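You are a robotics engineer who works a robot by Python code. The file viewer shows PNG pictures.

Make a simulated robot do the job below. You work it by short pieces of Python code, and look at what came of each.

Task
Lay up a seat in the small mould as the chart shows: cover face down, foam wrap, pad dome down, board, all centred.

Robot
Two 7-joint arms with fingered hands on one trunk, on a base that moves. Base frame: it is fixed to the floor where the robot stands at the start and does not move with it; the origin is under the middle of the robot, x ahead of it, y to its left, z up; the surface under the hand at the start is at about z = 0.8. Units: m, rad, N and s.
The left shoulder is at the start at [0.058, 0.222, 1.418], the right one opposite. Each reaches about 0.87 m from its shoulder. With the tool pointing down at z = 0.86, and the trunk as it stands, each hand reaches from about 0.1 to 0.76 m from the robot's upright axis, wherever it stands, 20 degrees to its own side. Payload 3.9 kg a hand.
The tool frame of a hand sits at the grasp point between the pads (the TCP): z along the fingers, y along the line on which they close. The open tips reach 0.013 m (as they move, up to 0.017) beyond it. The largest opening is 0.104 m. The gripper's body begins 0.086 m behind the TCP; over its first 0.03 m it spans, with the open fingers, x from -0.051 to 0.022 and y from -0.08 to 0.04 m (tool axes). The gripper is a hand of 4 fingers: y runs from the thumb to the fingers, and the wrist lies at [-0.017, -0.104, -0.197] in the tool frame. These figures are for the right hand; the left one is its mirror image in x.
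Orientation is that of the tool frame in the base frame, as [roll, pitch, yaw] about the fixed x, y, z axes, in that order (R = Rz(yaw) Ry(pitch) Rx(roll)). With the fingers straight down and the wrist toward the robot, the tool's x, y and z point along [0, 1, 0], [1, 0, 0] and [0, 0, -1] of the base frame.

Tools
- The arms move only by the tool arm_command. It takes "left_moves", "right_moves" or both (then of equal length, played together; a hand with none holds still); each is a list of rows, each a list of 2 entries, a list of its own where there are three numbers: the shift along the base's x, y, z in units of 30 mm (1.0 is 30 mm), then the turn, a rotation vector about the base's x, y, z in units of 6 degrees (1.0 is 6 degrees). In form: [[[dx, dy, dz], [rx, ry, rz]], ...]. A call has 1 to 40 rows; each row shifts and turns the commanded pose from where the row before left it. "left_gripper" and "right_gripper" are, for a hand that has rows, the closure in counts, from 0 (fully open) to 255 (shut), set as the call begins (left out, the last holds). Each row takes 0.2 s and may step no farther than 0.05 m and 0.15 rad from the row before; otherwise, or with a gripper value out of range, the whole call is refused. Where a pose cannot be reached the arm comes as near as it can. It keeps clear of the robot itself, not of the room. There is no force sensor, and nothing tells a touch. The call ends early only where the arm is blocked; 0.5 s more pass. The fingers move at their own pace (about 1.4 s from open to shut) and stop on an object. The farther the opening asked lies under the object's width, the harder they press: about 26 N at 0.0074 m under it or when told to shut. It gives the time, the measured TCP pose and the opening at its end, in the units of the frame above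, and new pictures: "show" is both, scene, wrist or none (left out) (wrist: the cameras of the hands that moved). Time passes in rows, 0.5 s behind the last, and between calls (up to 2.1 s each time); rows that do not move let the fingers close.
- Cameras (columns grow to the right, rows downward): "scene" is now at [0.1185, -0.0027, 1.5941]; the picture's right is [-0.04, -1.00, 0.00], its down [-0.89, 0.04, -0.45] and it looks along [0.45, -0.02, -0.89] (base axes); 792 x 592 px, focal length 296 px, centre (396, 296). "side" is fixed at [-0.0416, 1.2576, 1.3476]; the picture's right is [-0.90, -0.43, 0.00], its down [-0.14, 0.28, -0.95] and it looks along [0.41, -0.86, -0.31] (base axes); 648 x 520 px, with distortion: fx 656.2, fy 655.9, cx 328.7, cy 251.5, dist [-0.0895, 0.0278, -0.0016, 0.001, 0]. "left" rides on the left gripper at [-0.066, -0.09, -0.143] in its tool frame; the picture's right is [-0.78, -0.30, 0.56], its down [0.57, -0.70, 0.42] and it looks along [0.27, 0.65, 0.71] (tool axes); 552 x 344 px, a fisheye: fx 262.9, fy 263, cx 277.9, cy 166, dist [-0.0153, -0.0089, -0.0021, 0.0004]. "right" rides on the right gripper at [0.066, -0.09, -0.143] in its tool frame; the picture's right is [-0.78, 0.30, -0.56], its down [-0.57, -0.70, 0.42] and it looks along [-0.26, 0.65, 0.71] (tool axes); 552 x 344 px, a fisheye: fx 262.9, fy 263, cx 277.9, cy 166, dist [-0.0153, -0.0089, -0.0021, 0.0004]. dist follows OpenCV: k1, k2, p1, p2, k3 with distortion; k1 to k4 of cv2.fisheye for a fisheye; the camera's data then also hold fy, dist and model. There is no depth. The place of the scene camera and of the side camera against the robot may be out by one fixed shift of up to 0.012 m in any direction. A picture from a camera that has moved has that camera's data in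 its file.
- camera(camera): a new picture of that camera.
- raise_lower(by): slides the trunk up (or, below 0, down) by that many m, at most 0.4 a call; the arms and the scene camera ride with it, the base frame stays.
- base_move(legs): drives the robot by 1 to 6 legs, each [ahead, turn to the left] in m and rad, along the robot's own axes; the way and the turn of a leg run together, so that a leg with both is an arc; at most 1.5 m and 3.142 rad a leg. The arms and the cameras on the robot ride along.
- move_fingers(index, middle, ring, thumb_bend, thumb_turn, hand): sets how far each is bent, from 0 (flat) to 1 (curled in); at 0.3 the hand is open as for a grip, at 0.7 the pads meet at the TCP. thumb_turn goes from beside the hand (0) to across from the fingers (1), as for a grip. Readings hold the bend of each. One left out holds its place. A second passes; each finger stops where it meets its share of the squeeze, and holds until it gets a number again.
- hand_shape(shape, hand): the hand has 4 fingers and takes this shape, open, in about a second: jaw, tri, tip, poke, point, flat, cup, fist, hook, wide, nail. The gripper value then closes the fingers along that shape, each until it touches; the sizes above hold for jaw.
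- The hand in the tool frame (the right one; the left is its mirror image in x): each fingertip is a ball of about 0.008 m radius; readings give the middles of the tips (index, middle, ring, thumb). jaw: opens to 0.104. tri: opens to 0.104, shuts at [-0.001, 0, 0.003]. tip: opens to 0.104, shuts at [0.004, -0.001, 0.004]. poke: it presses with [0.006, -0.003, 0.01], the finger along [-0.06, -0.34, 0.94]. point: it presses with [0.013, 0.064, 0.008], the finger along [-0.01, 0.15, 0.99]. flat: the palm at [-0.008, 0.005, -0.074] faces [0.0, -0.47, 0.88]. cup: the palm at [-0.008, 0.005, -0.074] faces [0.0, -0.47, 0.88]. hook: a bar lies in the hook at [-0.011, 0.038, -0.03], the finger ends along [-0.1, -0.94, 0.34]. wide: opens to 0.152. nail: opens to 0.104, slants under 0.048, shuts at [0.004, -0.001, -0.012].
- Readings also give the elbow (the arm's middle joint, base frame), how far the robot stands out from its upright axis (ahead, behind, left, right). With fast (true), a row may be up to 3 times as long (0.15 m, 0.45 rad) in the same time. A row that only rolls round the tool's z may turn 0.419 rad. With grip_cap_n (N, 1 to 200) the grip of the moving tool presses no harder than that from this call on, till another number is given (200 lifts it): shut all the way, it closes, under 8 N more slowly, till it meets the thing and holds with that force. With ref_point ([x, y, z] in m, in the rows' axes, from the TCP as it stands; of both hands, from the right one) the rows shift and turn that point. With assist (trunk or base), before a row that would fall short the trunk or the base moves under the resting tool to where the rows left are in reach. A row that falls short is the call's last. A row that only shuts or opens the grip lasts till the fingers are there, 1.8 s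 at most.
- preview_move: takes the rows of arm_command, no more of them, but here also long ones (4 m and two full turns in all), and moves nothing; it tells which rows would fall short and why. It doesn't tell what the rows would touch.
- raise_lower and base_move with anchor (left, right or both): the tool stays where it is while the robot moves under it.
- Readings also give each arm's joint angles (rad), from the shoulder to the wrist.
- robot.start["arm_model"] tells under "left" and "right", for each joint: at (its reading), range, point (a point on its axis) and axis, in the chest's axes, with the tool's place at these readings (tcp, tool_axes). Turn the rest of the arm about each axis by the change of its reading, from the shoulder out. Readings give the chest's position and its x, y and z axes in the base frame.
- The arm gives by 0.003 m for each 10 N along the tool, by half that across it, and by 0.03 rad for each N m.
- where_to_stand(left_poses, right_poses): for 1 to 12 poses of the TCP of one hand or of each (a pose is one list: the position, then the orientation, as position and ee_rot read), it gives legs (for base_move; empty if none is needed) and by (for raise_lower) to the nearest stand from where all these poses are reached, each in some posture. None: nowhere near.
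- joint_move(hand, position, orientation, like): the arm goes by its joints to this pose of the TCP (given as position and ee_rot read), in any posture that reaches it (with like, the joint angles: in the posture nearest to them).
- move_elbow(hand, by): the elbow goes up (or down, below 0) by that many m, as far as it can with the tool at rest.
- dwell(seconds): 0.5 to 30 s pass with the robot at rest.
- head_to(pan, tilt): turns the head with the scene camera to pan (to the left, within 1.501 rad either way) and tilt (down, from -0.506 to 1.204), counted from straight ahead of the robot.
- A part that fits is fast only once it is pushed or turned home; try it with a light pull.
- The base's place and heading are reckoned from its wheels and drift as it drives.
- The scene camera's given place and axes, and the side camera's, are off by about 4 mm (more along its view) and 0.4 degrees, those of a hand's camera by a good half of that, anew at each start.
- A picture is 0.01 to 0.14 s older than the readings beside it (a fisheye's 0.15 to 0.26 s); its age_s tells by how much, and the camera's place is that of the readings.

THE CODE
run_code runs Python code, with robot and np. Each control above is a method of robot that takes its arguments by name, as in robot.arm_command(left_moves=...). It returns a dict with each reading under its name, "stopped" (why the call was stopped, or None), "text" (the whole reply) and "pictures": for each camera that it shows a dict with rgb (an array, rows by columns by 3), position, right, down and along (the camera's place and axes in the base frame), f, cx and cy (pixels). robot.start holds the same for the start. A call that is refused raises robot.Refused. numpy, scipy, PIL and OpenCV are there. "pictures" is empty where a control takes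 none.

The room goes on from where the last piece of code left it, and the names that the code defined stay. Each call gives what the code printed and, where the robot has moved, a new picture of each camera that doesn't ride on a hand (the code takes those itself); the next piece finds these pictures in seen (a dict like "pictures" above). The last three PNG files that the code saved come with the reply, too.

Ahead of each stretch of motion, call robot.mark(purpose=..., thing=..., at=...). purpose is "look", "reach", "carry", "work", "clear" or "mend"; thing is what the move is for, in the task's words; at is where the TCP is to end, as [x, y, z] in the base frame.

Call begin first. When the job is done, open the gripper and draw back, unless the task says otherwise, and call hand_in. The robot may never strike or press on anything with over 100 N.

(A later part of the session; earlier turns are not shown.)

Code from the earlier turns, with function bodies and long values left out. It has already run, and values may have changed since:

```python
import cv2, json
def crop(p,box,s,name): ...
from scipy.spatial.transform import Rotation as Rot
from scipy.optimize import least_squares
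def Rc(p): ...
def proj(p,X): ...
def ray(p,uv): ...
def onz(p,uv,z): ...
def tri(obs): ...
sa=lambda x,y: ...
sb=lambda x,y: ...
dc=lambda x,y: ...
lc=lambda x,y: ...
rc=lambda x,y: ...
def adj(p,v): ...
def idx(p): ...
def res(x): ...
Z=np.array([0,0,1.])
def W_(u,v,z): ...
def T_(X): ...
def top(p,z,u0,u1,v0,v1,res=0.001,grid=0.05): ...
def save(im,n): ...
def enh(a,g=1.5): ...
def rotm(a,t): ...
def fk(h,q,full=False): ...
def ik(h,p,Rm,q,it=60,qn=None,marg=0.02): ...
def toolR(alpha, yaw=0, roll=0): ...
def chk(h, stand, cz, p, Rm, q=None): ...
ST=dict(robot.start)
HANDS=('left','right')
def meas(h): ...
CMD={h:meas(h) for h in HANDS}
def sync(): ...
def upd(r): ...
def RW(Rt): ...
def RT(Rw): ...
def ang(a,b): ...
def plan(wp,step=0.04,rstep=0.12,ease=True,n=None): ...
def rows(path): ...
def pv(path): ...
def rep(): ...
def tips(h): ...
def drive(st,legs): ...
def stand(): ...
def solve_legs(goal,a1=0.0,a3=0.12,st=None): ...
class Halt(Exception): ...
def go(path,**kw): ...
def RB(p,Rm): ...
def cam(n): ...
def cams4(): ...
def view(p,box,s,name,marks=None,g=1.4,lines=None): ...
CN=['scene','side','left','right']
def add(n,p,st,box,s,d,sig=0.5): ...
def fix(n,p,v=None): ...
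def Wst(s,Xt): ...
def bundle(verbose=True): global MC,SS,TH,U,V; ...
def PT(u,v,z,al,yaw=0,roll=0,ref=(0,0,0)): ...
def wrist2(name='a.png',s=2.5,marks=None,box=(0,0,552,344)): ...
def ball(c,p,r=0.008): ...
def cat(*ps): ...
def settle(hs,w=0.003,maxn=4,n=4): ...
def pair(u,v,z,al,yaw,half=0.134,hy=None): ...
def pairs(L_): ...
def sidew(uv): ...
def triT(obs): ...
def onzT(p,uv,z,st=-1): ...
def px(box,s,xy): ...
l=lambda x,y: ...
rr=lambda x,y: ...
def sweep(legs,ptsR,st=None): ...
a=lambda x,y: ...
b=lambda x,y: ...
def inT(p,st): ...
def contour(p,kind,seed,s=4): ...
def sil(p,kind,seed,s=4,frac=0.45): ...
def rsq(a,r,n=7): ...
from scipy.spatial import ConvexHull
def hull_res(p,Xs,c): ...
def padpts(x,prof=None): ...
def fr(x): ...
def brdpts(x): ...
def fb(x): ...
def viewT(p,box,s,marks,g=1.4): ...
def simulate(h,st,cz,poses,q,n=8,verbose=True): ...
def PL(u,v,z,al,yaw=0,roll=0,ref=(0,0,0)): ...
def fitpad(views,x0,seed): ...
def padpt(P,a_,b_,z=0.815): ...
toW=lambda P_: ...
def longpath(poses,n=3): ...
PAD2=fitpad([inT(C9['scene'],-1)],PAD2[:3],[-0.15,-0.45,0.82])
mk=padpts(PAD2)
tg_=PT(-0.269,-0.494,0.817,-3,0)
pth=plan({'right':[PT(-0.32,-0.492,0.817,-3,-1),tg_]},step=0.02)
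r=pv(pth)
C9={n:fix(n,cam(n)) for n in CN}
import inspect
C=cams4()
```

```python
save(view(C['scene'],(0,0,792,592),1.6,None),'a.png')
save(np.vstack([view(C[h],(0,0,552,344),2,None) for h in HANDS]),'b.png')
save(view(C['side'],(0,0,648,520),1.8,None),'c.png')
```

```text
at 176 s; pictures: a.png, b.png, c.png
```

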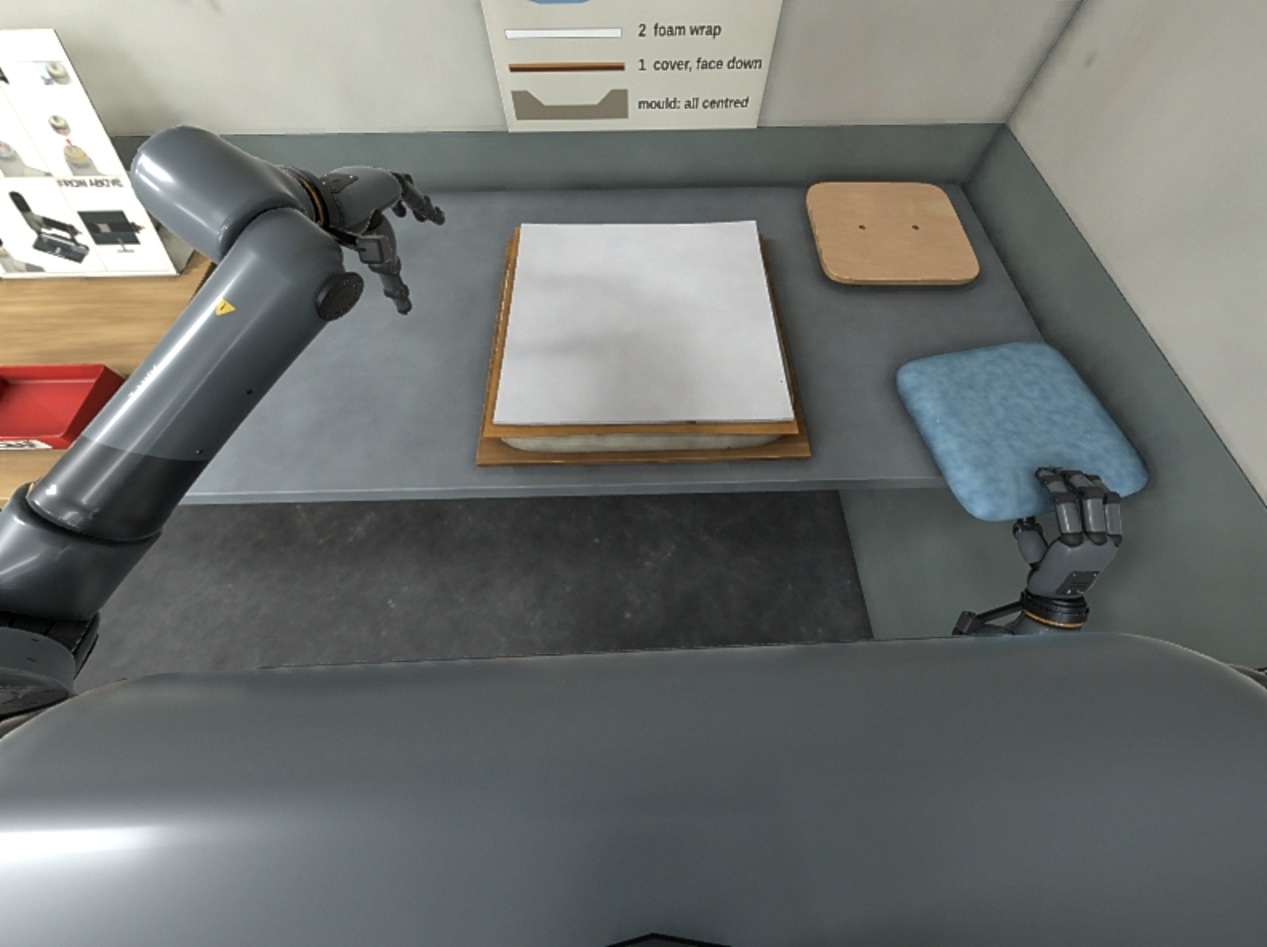

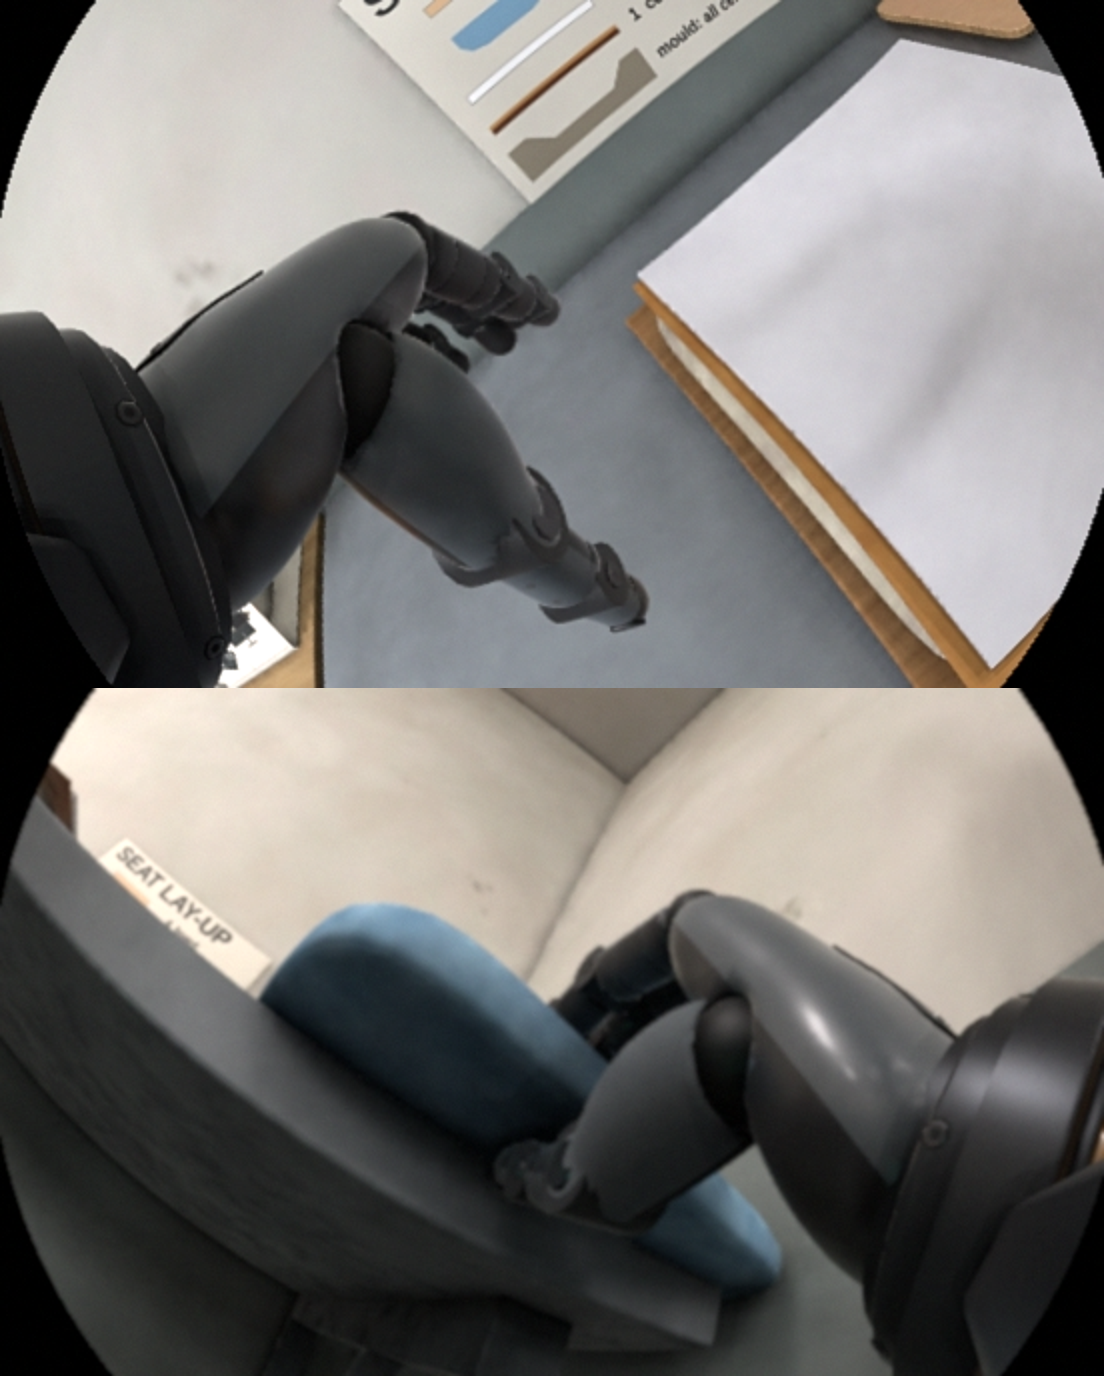

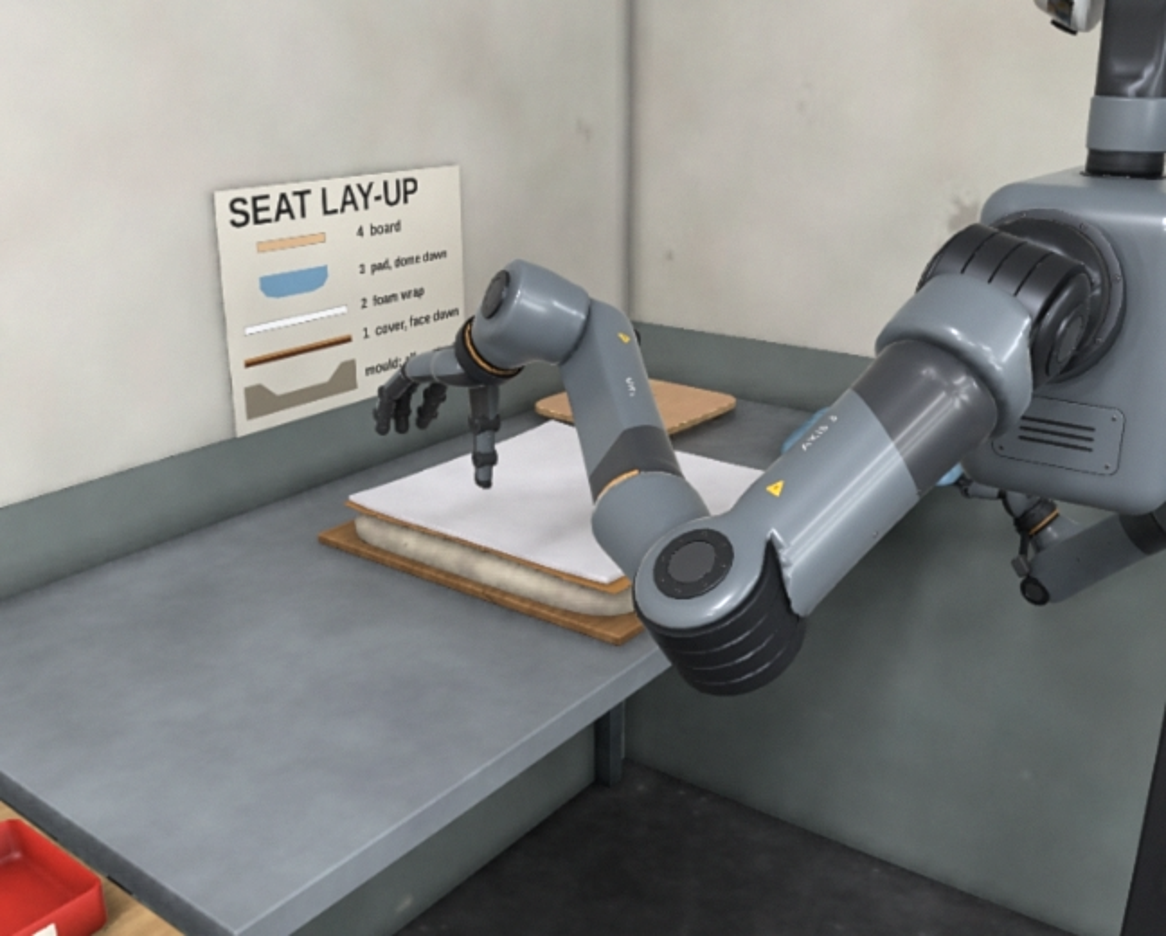

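```python
C0=C
tg=[PT(-0.268,-0.488,0.84,-4,0),PT(-0.255,-0.465,0.875,-5,0)]
robot.mark(purpose='carry',thing='pad',at=[float(x) for x in tg[-1][0]])
p=plan({'right':tg},step=0.018)
r=go(p)
print(ST['right_bend'],ST['right_fingertips'])
C=cams4()
save(view(C['scene'],(480,150,792,420),3.5,None),'a.png')
save(np.vstack([view(C[h],(0,0,552,344),2,None) for h in HANDS]),'b.png')
```

```text
left T [-0.0384  0.2613  0.9785] err mm [-0.3  0.1 -1.9] rot [ 0.     0.002 -0.   ] w 0.0953 q [ 0.27  0.92 -0.3   2.18  0.56 -1.15  0.61] elb [-0.47  0.47  1.01]
right T [-0.2548 -0.463   0.8736] err mm [ 0.2  2.  -1.4] rot [-0.001  0.005 -0.001] w 0.0247 q [-0.54  0.42  0.11  1.46  0.29  1.32  0.29] elb [-0.69 -0.32  0.94]
t 177.9 chest [-0.0068, 0.2074, 1.1765] base [-0.0049, 0.2094, -0.157]
[0.59, 0.6, 0.6, 0.61, 1.0] [[0.0095, 0.022, 0.0031], [-0.0108, 0.0211, 0.0035], [-0.0316, 0.0197, 0.0], [-0.0001, -0.0201, 0.0034]]
at 179 s; pictures: scene, side, a.png, b.png
```

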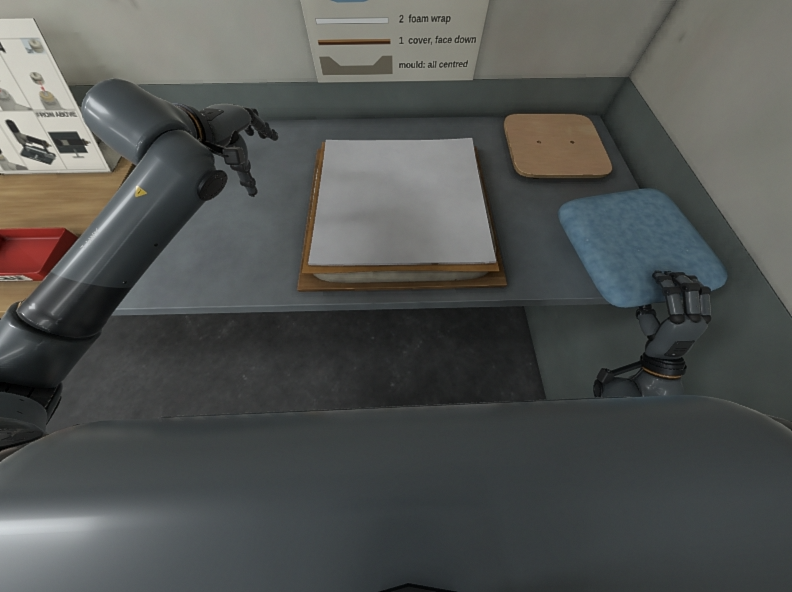

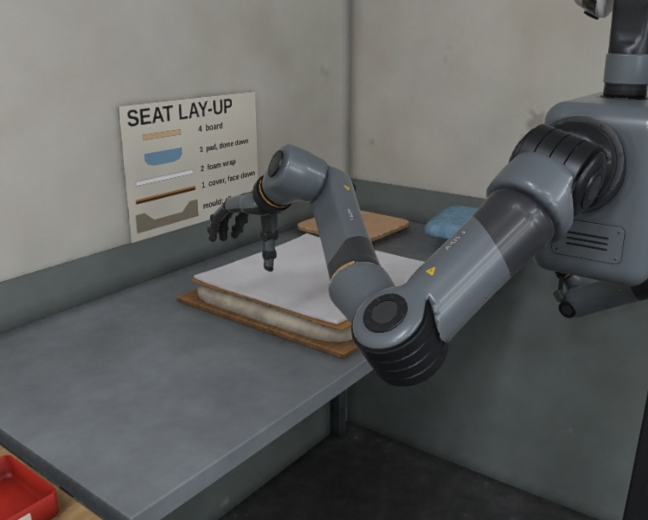

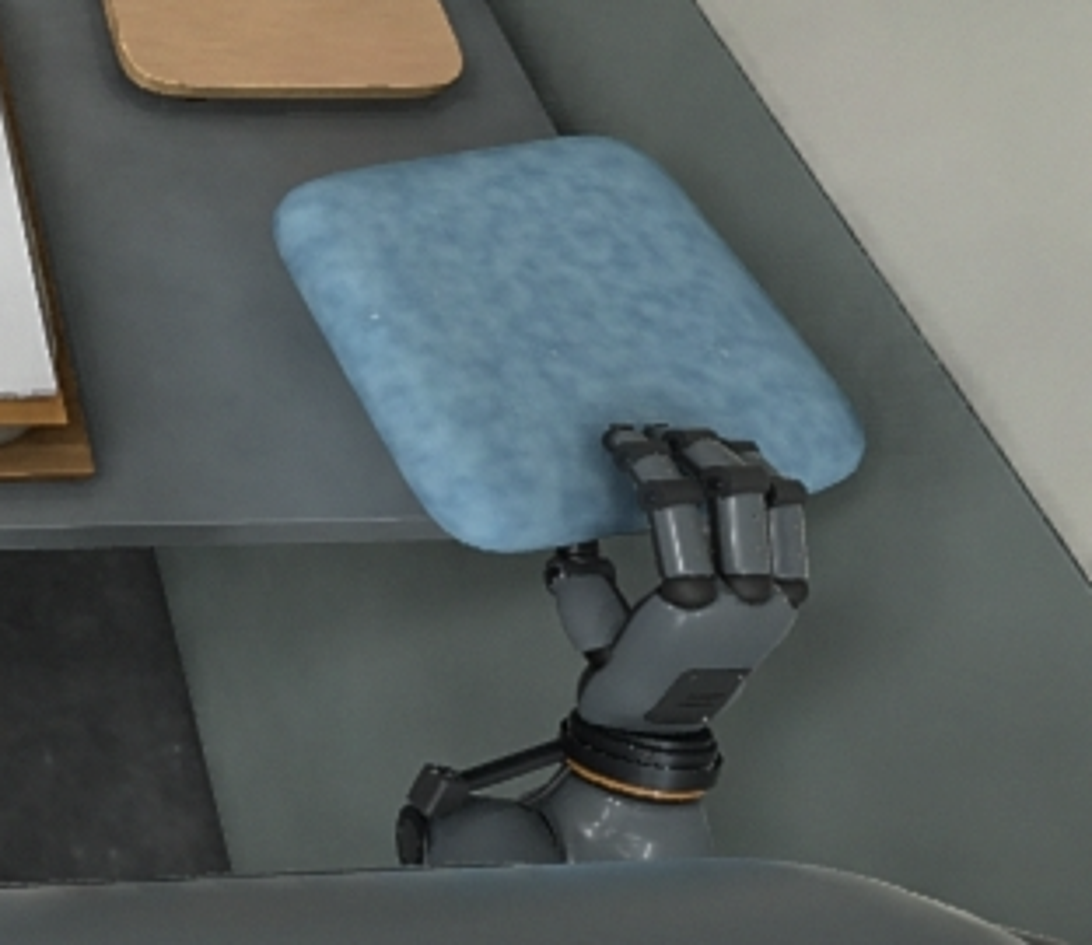

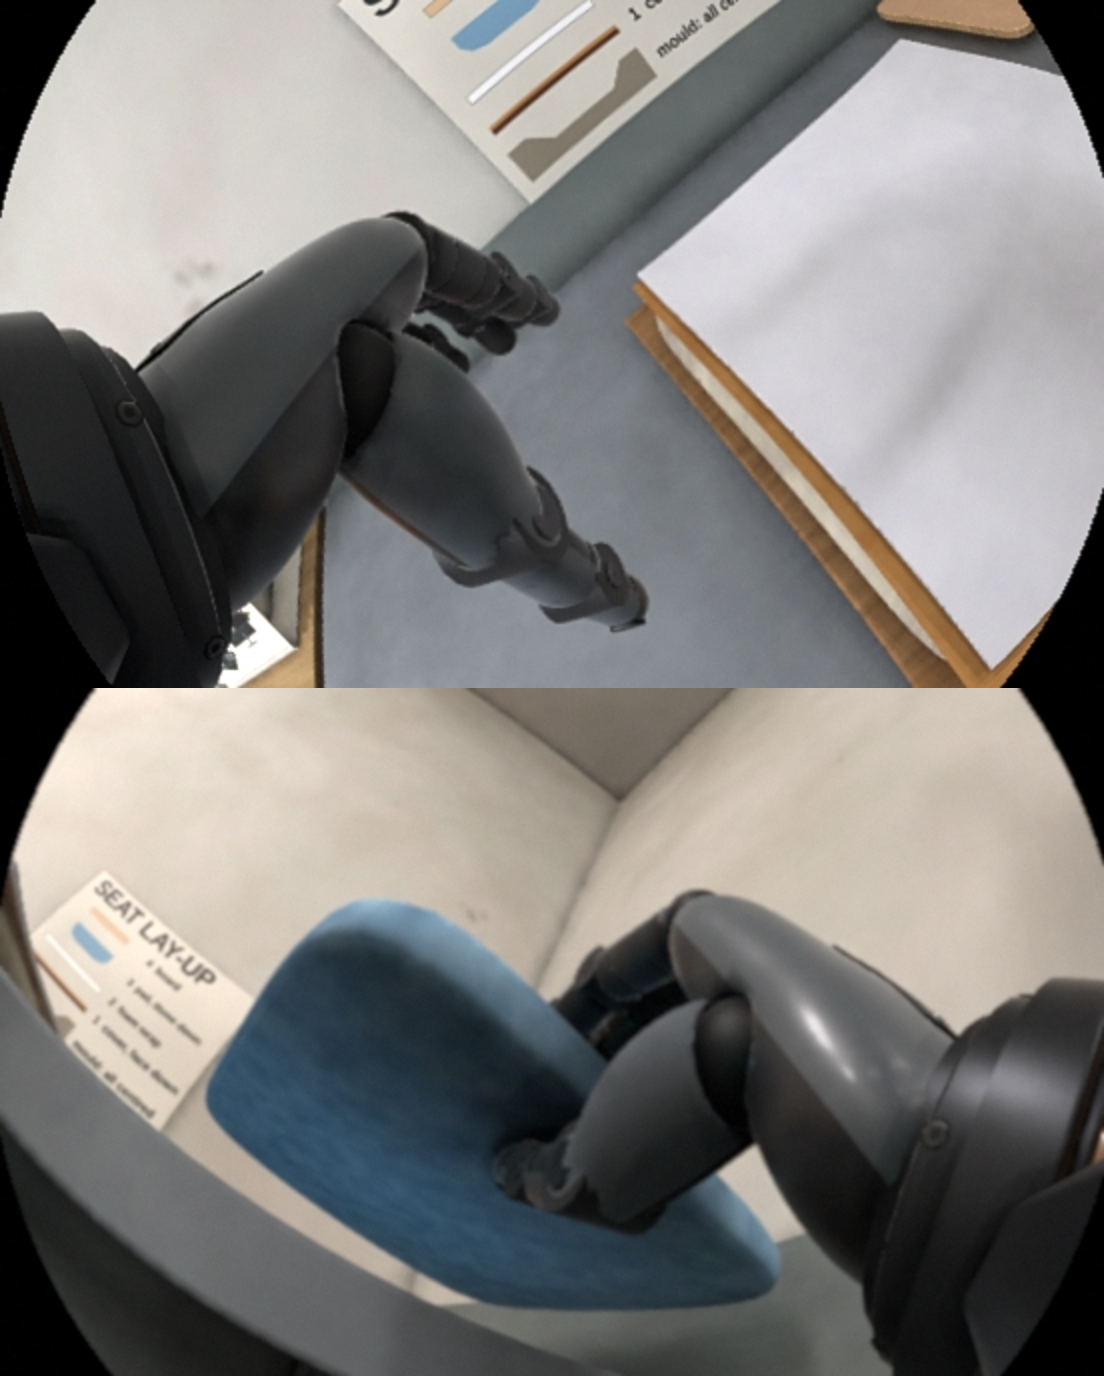

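```python
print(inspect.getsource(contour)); print(PAD2)
def padloc(x=PAD2):
    y=np.array(x,float).copy();y[:3]=0
    return padpts(y)-np.array([0,0,0.799])   # flat side z=0, dome +z
PLOC=padloc()
def fitpad6(views,c0,R0,step=8,fs=0.5):
    pc=[(p,sil(p,'pad',seed,frac=fr)[::step]) for p,seed,fr in views]
    def pts(x): return PLOC@(Rot.from_rotvec(x[3:]).as_matrix()@R0).T+c0+x[:3]
    f=lambda x:np.concatenate([hull_res(p,pts(x),c) for p,c in pc])
    so=least_squares(f,np.zeros(6),loss='cauchy',f_scale=2,x_scale=[.01]*3+[.1]*3)
    so=least_squares(f,so.x,loss='cauchy',f_scale=fs,x_scale=[.01]*3+[.1]*3)
    rs=f(so.x);print('inliers',(abs(rs)<1).mean().round(2),'rms',np.sqrt((rs[abs(rs)<1.5]**2).mean()).round(2))
    return c0+so.x[:3],Rot.from_rotvec(so.x[3:]).as_matrix()@R0,pc
def handT(h):
    p,R=meas(h);return T_(p),RT(R)
pS=inT(fix('scene',C['scene']),-1);pR=inT(fix('right',C['right']),-1)
c0=np.array([PAD2[0]+0.012,PAD2[1]+0.03,0.863]);R0=rotm(Z,PAD2[2])
c,Rp,pc=fitpad6([(pS,(640,240),0.35),(pR,(180,230),0.35)],c0,R0)
print(c,Rot.from_matrix(Rp).as_euler('xyz',degrees=True))
ph,Rh=handT('right');print('in hand',Rh.T@(c-ph),(Rh.T@Rp).round(3))
X=PLOC@Rp.T+c
save(viewT(pS,(480,150,792,420),3.5,X),'a.png');save(viewT(pR,(0,0,552,344),2.2,X),'b.png')
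```

```text
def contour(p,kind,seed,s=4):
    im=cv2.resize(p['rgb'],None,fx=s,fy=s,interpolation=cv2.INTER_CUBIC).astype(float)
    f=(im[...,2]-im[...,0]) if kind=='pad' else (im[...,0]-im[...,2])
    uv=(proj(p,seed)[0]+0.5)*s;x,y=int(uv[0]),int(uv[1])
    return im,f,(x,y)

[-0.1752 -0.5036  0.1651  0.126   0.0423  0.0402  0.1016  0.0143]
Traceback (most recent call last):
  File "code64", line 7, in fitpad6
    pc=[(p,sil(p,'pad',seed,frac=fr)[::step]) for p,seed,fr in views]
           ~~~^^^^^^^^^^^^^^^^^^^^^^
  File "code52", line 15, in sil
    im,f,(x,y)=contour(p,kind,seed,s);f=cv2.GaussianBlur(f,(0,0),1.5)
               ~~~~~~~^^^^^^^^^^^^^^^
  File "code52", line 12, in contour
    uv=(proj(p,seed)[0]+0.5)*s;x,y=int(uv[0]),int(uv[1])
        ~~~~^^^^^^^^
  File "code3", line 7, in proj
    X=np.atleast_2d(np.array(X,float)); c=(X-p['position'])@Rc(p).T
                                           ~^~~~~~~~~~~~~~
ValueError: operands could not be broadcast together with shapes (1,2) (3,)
at 179 s; pictures: none, as the robot has not moved
```

```python
c,Rp,pc=fitpad6([(pS,c0+[0,0,0.03],0.35),(pR,c0,0.35)],c0,R0)
print(c,Rot.from_matrix(Rp).as_euler('xyz',degrees=True))
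ph,Rh=handT('right');print('in hand',Rh.T@(c-ph),(Rh.T@Rp).round(3))
X=PLOC@Rp.T+c
save(viewT(pS,(480,150,792,420),3.5,X),'a.png');save(viewT(pR,(0,0,552,344),2.2,X),'b.png')
```

```text
inliers 0.31 rms 0.63
[-0.1572 -0.477   0.8548] [-2.6147 -3.3295  9.0475]
in hand [-0.0139 -0.0267  0.0958] [[ 0.158  0.987  0.035]
 [-0.023 -0.032  0.999]
 [ 0.987 -0.158  0.017]]
at 179 s; pictures: a.png, b.png
```

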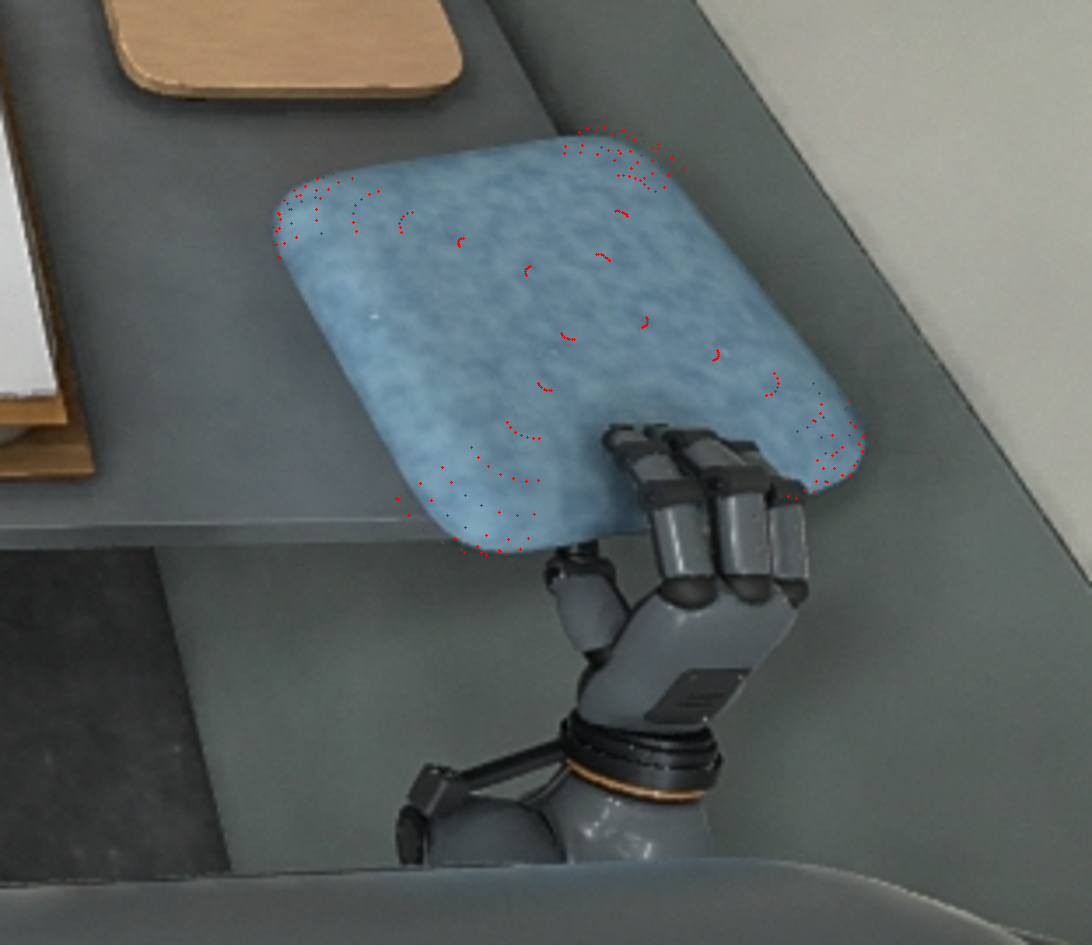

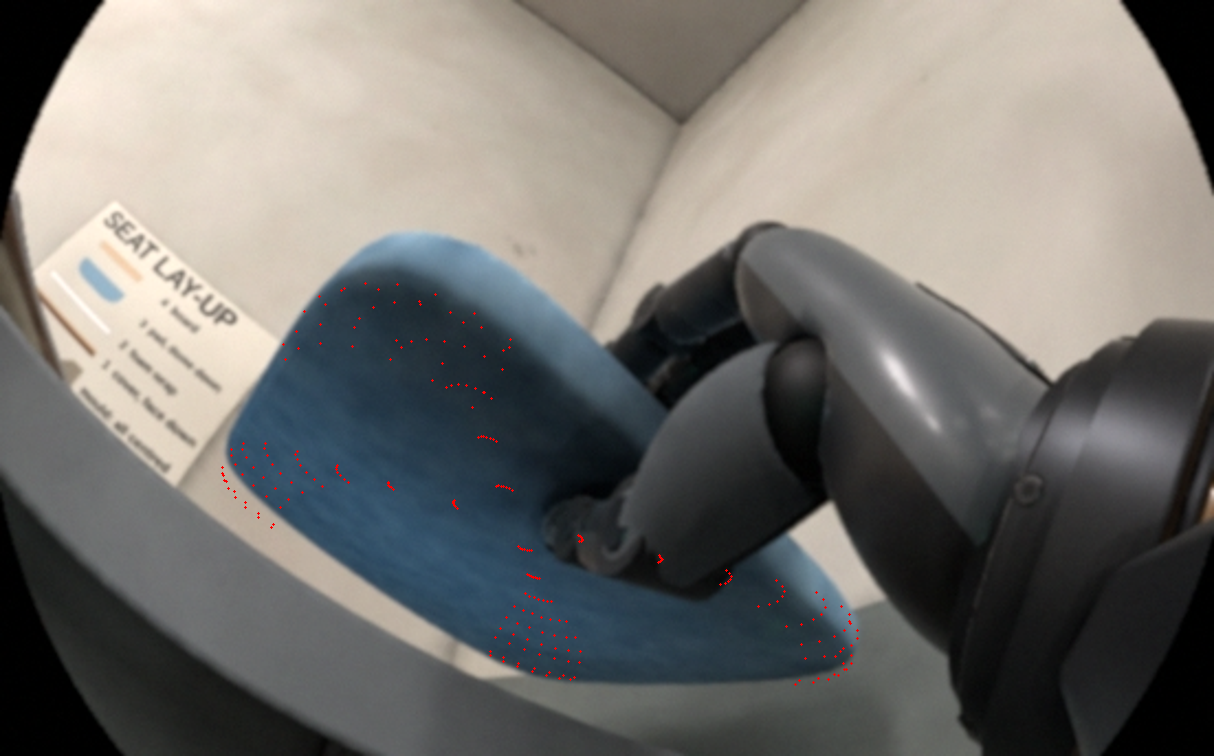

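```python
def silpad(p,seed,s=4,thr=None):
    im=cv2.resize(p['rgb'],None,fx=s,fy=s,interpolation=cv2.INTER_CUBIC).astype(float)
    im=cv2.GaussianBlur(im,(0,0),1.5)
    uv=(proj(p,seed)[0]+0.5)*s;x,y=int(uv[0]),int(uv[1])
    f=(im[...,2]-im[...,0])/(im[...,2]+im[...,0]+15)
    thr=thr or 0.10
    m=(f>thr).astype(np.uint8);m=cv2.morphologyEx(m,cv2.MORPH_OPEN,np.ones((9,9),np.uint8))
    n,lab=cv2.connectedComponents(m);m=(lab==lab[y,x]).astype(np.uint8)
    c=max(cv2.findContours(m,cv2.RETR_EXTERNAL,cv2.CHAIN_APPROX_NONE)[0],key=len)[:,0,:]
    c=(c+0.5)/s-0.5;H,W=p['rgb'].shape[:2]
    return c[(c[:,0]>1)&(c[:,0]<W-2)&(c[:,1]>1)&(c[:,1]<H-2)]
class VC:
    def __init__(s,p,cont):
        s.p=p;s.cont=cont;D=np.array([ray(p,c) for c in cont]);z=D.mean(0);z/=np.linalg.norm(z)
        x=np.cross(p['down'],z);x/=np.linalg.norm(x);s.M=np.array([x,np.cross(z,x),z]);d=D@s.M.T
        s.c=d[:,:2]/d[:,2:]*p['f'];s.w=d[:,2]**1.5
    def res(s,X):
        d=(X-s.p['position'])@s.M.T;uv=d[:,:2]/np.maximum(d[:,2:],1e-3)*s.p['f'];h=ConvexHull(uv)
        return (s.c@h.equations[:,:2].T+h.equations[:,2]).max(1)*s.w
def fit6(vcs,LOC,c0,R0,fs=0.6,prior=None):
    def pts(x): return LOC@(Rot.from_rotvec(x[3:]).as_matrix()@R0).T+c0+x[:3]
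    def f(x):
        X=pts(x);r=np.concatenate([v.res(X) for v in vcs])
        return r if prior is None else np.r_[r,x/np.array(prior)*0.3]
    x=np.zeros(6)
    for q in (4,1.5,fs): x=least_squares(f,x,loss='cauchy',f_scale=q,x_scale=[.01]*3+[.1]*3).x
    for v in vcs:
        rs=v.res(pts(x));print('  inl',(abs(rs)<1.2).mean().round(2),'rms',np.sqrt((rs[abs(rs)<2]**2).mean()).round(2),'max out',rs.max().round(1))
    return c0+x[:3],Rot.from_rotvec(x[3:]).as_matrix()@R0
def showfit(v,X,box,s):
    im=viewT(v.p,box,s,X)
    for q in (v.cont+0.5-np.array(box[:2]))*s: cv2.circle(im,(int(q[0]),int(q[1])),1,(255,255,0),-1)
    return im
vS=VC(pS,silpad(pS,c0+[0,0,0.03],thr=0.14)[::8]);vR=VC(pR,silpad(pR,c0,thr=0.06)[::10])
c,Rp=fit6([vS,vR],PLOC,c0,R0)
print(c,Rot.from_matrix(Rp).as_euler('xyz',degrees=True))
ph,Rh=handT('right');print('in hand',Rh.T@(c-ph),(Rh.T@Rp).round(3))
X=PLOC@Rp.T+c
save(showfit(vS,X,(480,150,792,420),3.5),'a.png');save(showfit(vR,X,(0,0,552,344),2.2),'b.png')
```

```text
inl 0.69 rms 0.85 max out 0.9
  inl 0.55 rms 0.56 max out 59.3
[-0.1616 -0.4734  0.8609] [ 0.6259 -1.694  10.5372]
in hand [-0.0103 -0.0203  0.0918] [[ 0.184  0.983 -0.017]
 [-0.051  0.027  0.998]
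 [ 0.982 -0.182  0.055]]
at 179 s; pictures: a.png, b.png
```

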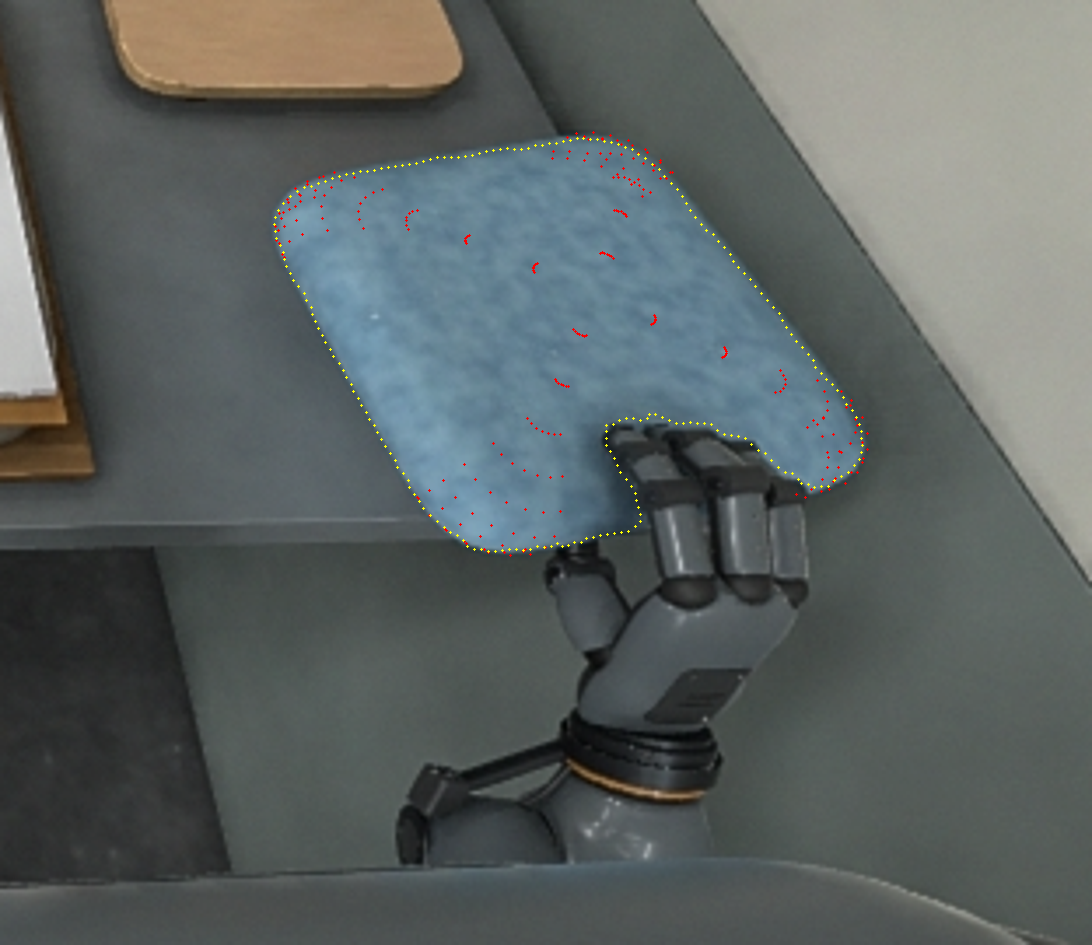

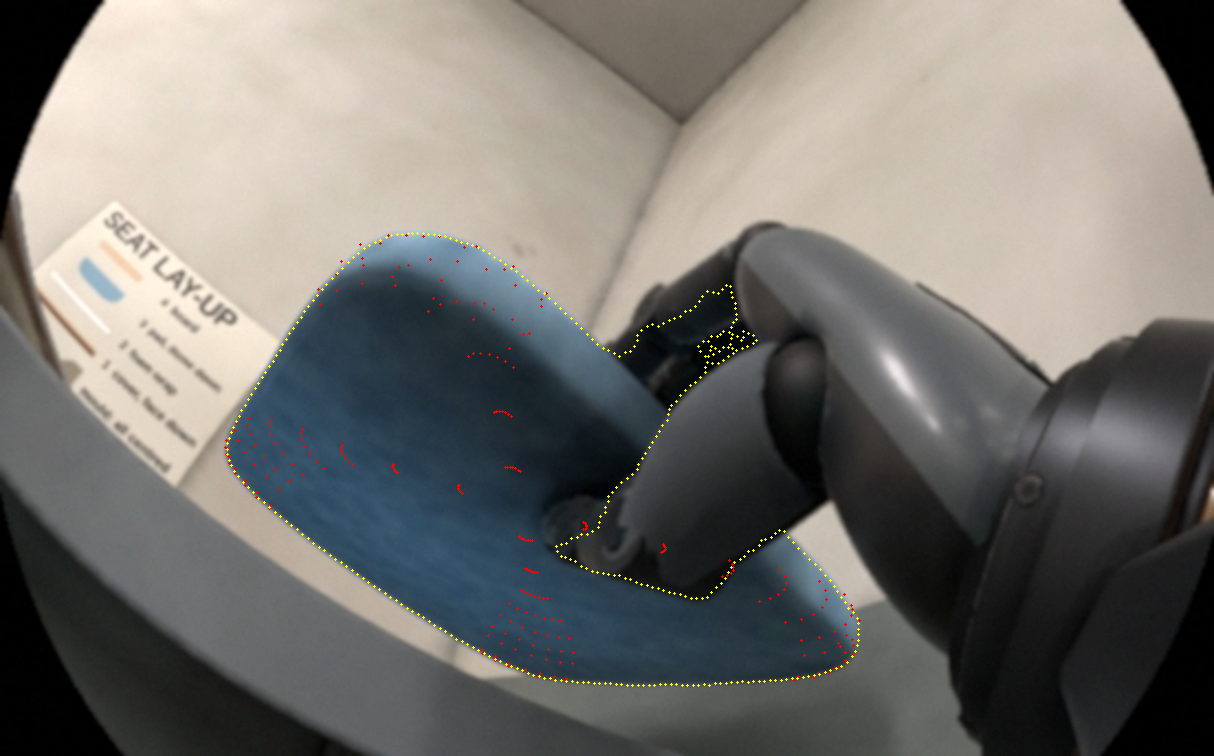

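```python
CIN=Rh.T@(c-ph);RIN=Rh.T@Rp
RP0=np.array([[0,1,0],[1,0,0],[0,0,-1.]])
EX=np.array([1.,0,0])
def padpose(u,v,z,tilt,yaw=0):
    Rp_=rotm(Z,np.radians(yaw))@rotm(EX,-np.radians(tilt))@RP0;Rh_=Rp_@RIN.T
    return (np.array([u,v,z])-Rh_@CIN,Rh_)
hov=padpose(0,0,0.95,10)
print(hov[0],hov[1].round(3))
fl=[PL(-0.19,-0.38,0.98,-5,5,10),PL(-0.10,-0.31,1.04,0,25,60),PL(-0.03,-0.22,1.04,0,60,120),hov]
p=plan({'right':[toW(x) for x in fl]},step=0.04,rstep=0.12)
pv(p)
for q in p['right'][::2]:
    pt,Rt=T_(q[0]),RT(q[1]);X=(PLOC@RIN.T+CIN)@Rt.T+pt
    wr=pt+Rt@np.array([-0.017,-0.104,-0.197]);cm=pt+Rt@np.array([0.066,-0.09,-0.143])
    print(pt.round(3),'pad min',X.min(0).round(2),'max',X.max(0).round(2),'wrist',wr.round(2),'cam',cm.round(2))
```

```text
[ 0.0274 -0.0905  0.9507] [[ 0.983  0.027 -0.182]
 [ 0.184 -0.223  0.957]
 [-0.015 -0.974 -0.224]]
33 rows: every row is in reach
right fingertips at the last pose, as now bent (base frame): [[0.629, -0.012, 0.926], [0.609, -0.012, 0.927], [0.589, -0.016, 0.93], [0.621, -0.004, 0.967]]
[-0.245 -0.45   0.894] pad min [-0.29 -0.6   0.87] max [-0.01 -0.32  0.92] wrist [-0.43 -0.47  0.77] cam [-0.38 -0.38  0.79]
[-0.209 -0.401  0.956] pad min [-0.26 -0.55  0.92] max [ 0.03 -0.26  0.99] wrist [-0.39 -0.42  0.83] cam [-0.35 -0.33  0.86]
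[-0.179 -0.37   0.99 ] pad min [-0.23 -0.51  0.94] max [ 0.06 -0.22  1.03] wrist [-0.37 -0.38  0.87] cam [-0.32 -0.3   0.91]
[-0.154 -0.351  1.012] pad min [-0.21 -0.48  0.94] max [ 0.09 -0.2   1.07] wrist [-0.35 -0.36  0.9 ] cam [-0.31 -0.28  0.95]
[-0.131 -0.335  1.028] pad min [-0.19 -0.44  0.93] max [ 0.11 -0.18  1.11] wrist [-0.33 -0.34  0.93] cam [-0.3  -0.27  0.99]
[-0.111 -0.32   1.038] pad min [-0.17 -0.4   0.91] max [ 0.12 -0.17  1.14] wrist [-0.32 -0.32  0.96] cam [-0.28 -0.27  1.03]
[-0.093 -0.303  1.04 ] pad min [-0.15 -0.36  0.9 ] max [ 0.12 -0.16  1.15] wrist [-0.31 -0.32  0.98] cam [-0.27 -0.27  1.06]
[-0.078 -0.286  1.04 ] pad min [-0.13 -0.32  0.89] max [ 0.11 -0.14  1.16] wrist [-0.3  -0.32  1.  ] cam [-0.25 -0.28  1.09]
[-0.064 -0.269  1.04 ] pad min [-0.1  -0.31  0.89] max [ 0.1  -0.1   1.17] wrist [-0.28 -0.32  1.02] cam [-0.23 -0.3   1.11]
[-0.051 -0.252  1.04 ] pad min [-0.09 -0.3   0.89] max [ 0.09 -0.05  1.17] wrist [-0.26 -0.33  1.04] cam [-0.2  -0.31  1.12]
[-0.038 -0.233  1.04 ] pad min [-0.1  -0.29  0.9 ] max [ 0.1  -0.01  1.17] wrist [-0.23 -0.34  1.06] cam [-0.17 -0.32  1.13]
[-0.026 -0.213  1.039] pad min [-0.11 -0.27  0.92] max [0.12 0.02 1.15] wrist [-0.2  -0.34  1.09] cam [-0.13 -0.32  1.15]
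[-0.013 -0.19   1.031] pad min [-0.12 -0.25  0.92] max [0.13 0.05 1.13] wrist [-0.16 -0.34  1.1 ] cam [-0.08 -0.31  1.15]
[-0.002 -0.165  1.016] pad min [-0.13 -0.22  0.93] max [0.14 0.07 1.09] wrist [-0.12 -0.33  1.11] cam [-0.03 -0.29  1.14]
[ 0.009 -0.139  0.995] pad min [-0.13 -0.19  0.92] max [0.14 0.09 1.04] wrist [-0.06 -0.31  1.12] cam [ 0.03 -0.26  1.13]
[ 0.02  -0.111  0.97 ] pad min [-0.13 -0.15  0.91] max [0.14 0.11 1.  ] wrist [-0.   -0.28  1.11] cam [ 0.08 -0.23  1.1 ]
[ 0.027 -0.091  0.951] pad min [-0.13 -0.13  0.9 ] max [0.13 0.12 0.97] wrist [ 0.04 -0.26  1.1 ] cam [ 0.12 -0.2   1.07]
at 181 s; pictures: scene, side
```

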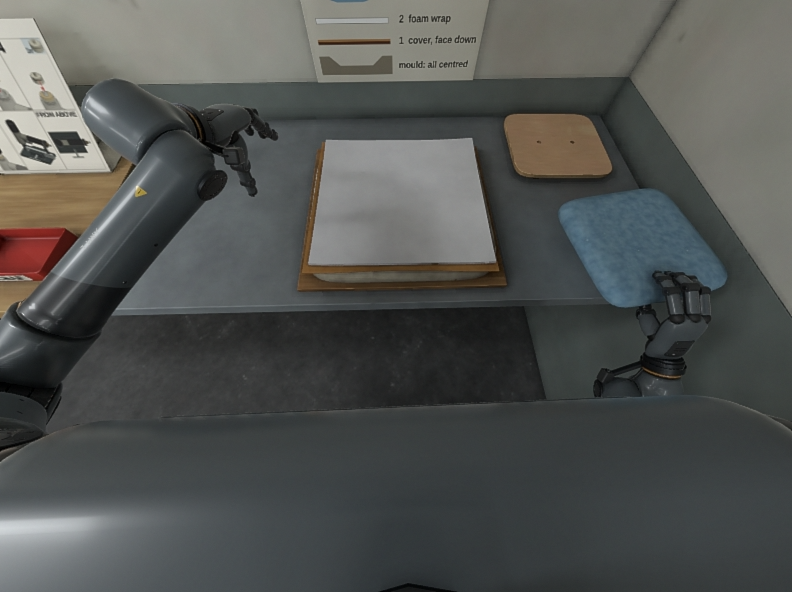

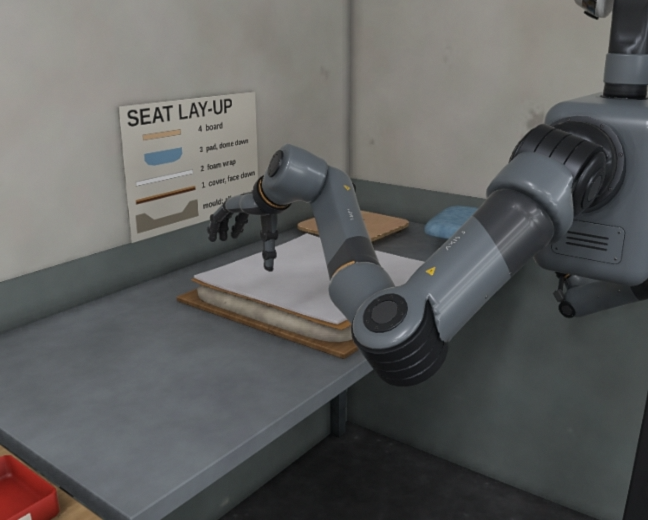

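```python
robot.mark(purpose='carry',thing='pad, dome down',at=[float(x) for x in toW(hov)[0]])
r=go(p)
print(ST['right_bend'],ST['right_fingertips'],ST['stands out'])
C=cams4()
save(view(C['scene'],(230,60,650,340),3,None),'a.png')
save(np.vstack([view(C[h],(0,0,552,344),2,None) for h in HANDS]),'b.png')
save(view(C['side'],(150,150,450,370),4,None),'c.png')
```

```text
left T [-0.0385  0.2614  0.9784] err mm [-0.3  0.2 -2. ] rot [ 0.     0.002 -0.   ] w 0.0953 q [ 0.27  0.92 -0.3   2.18  0.56 -1.15  0.61] elb [-0.47  0.46  1.01]
right T [ 0.0269 -0.0895  0.9478] err mm [-0.5  1.  -2.9] rot [0.001 0.001 0.008] w 0.0244 q [ 0.86  0.44 -0.17  1.15  1.29 -1.83  1.86] elb [-0.3  -0.28  1.04]
t 187.8 chest [-0.007, 0.2077, 1.1749] base [-0.0049, 0.2094, -0.157]
[0.59, 0.61, 0.62, 0.61, 1.0] [[0.0095, 0.022, 0.0031], [-0.0108, 0.0209, 0.0026], [-0.0312, 0.0191, -0.0006], [0.001, -0.0211, 0.0037]] [0.764, 0.239, 0.524, 0.374]
at 188 s; pictures: scene, side, a.png, b.png, c.png
```

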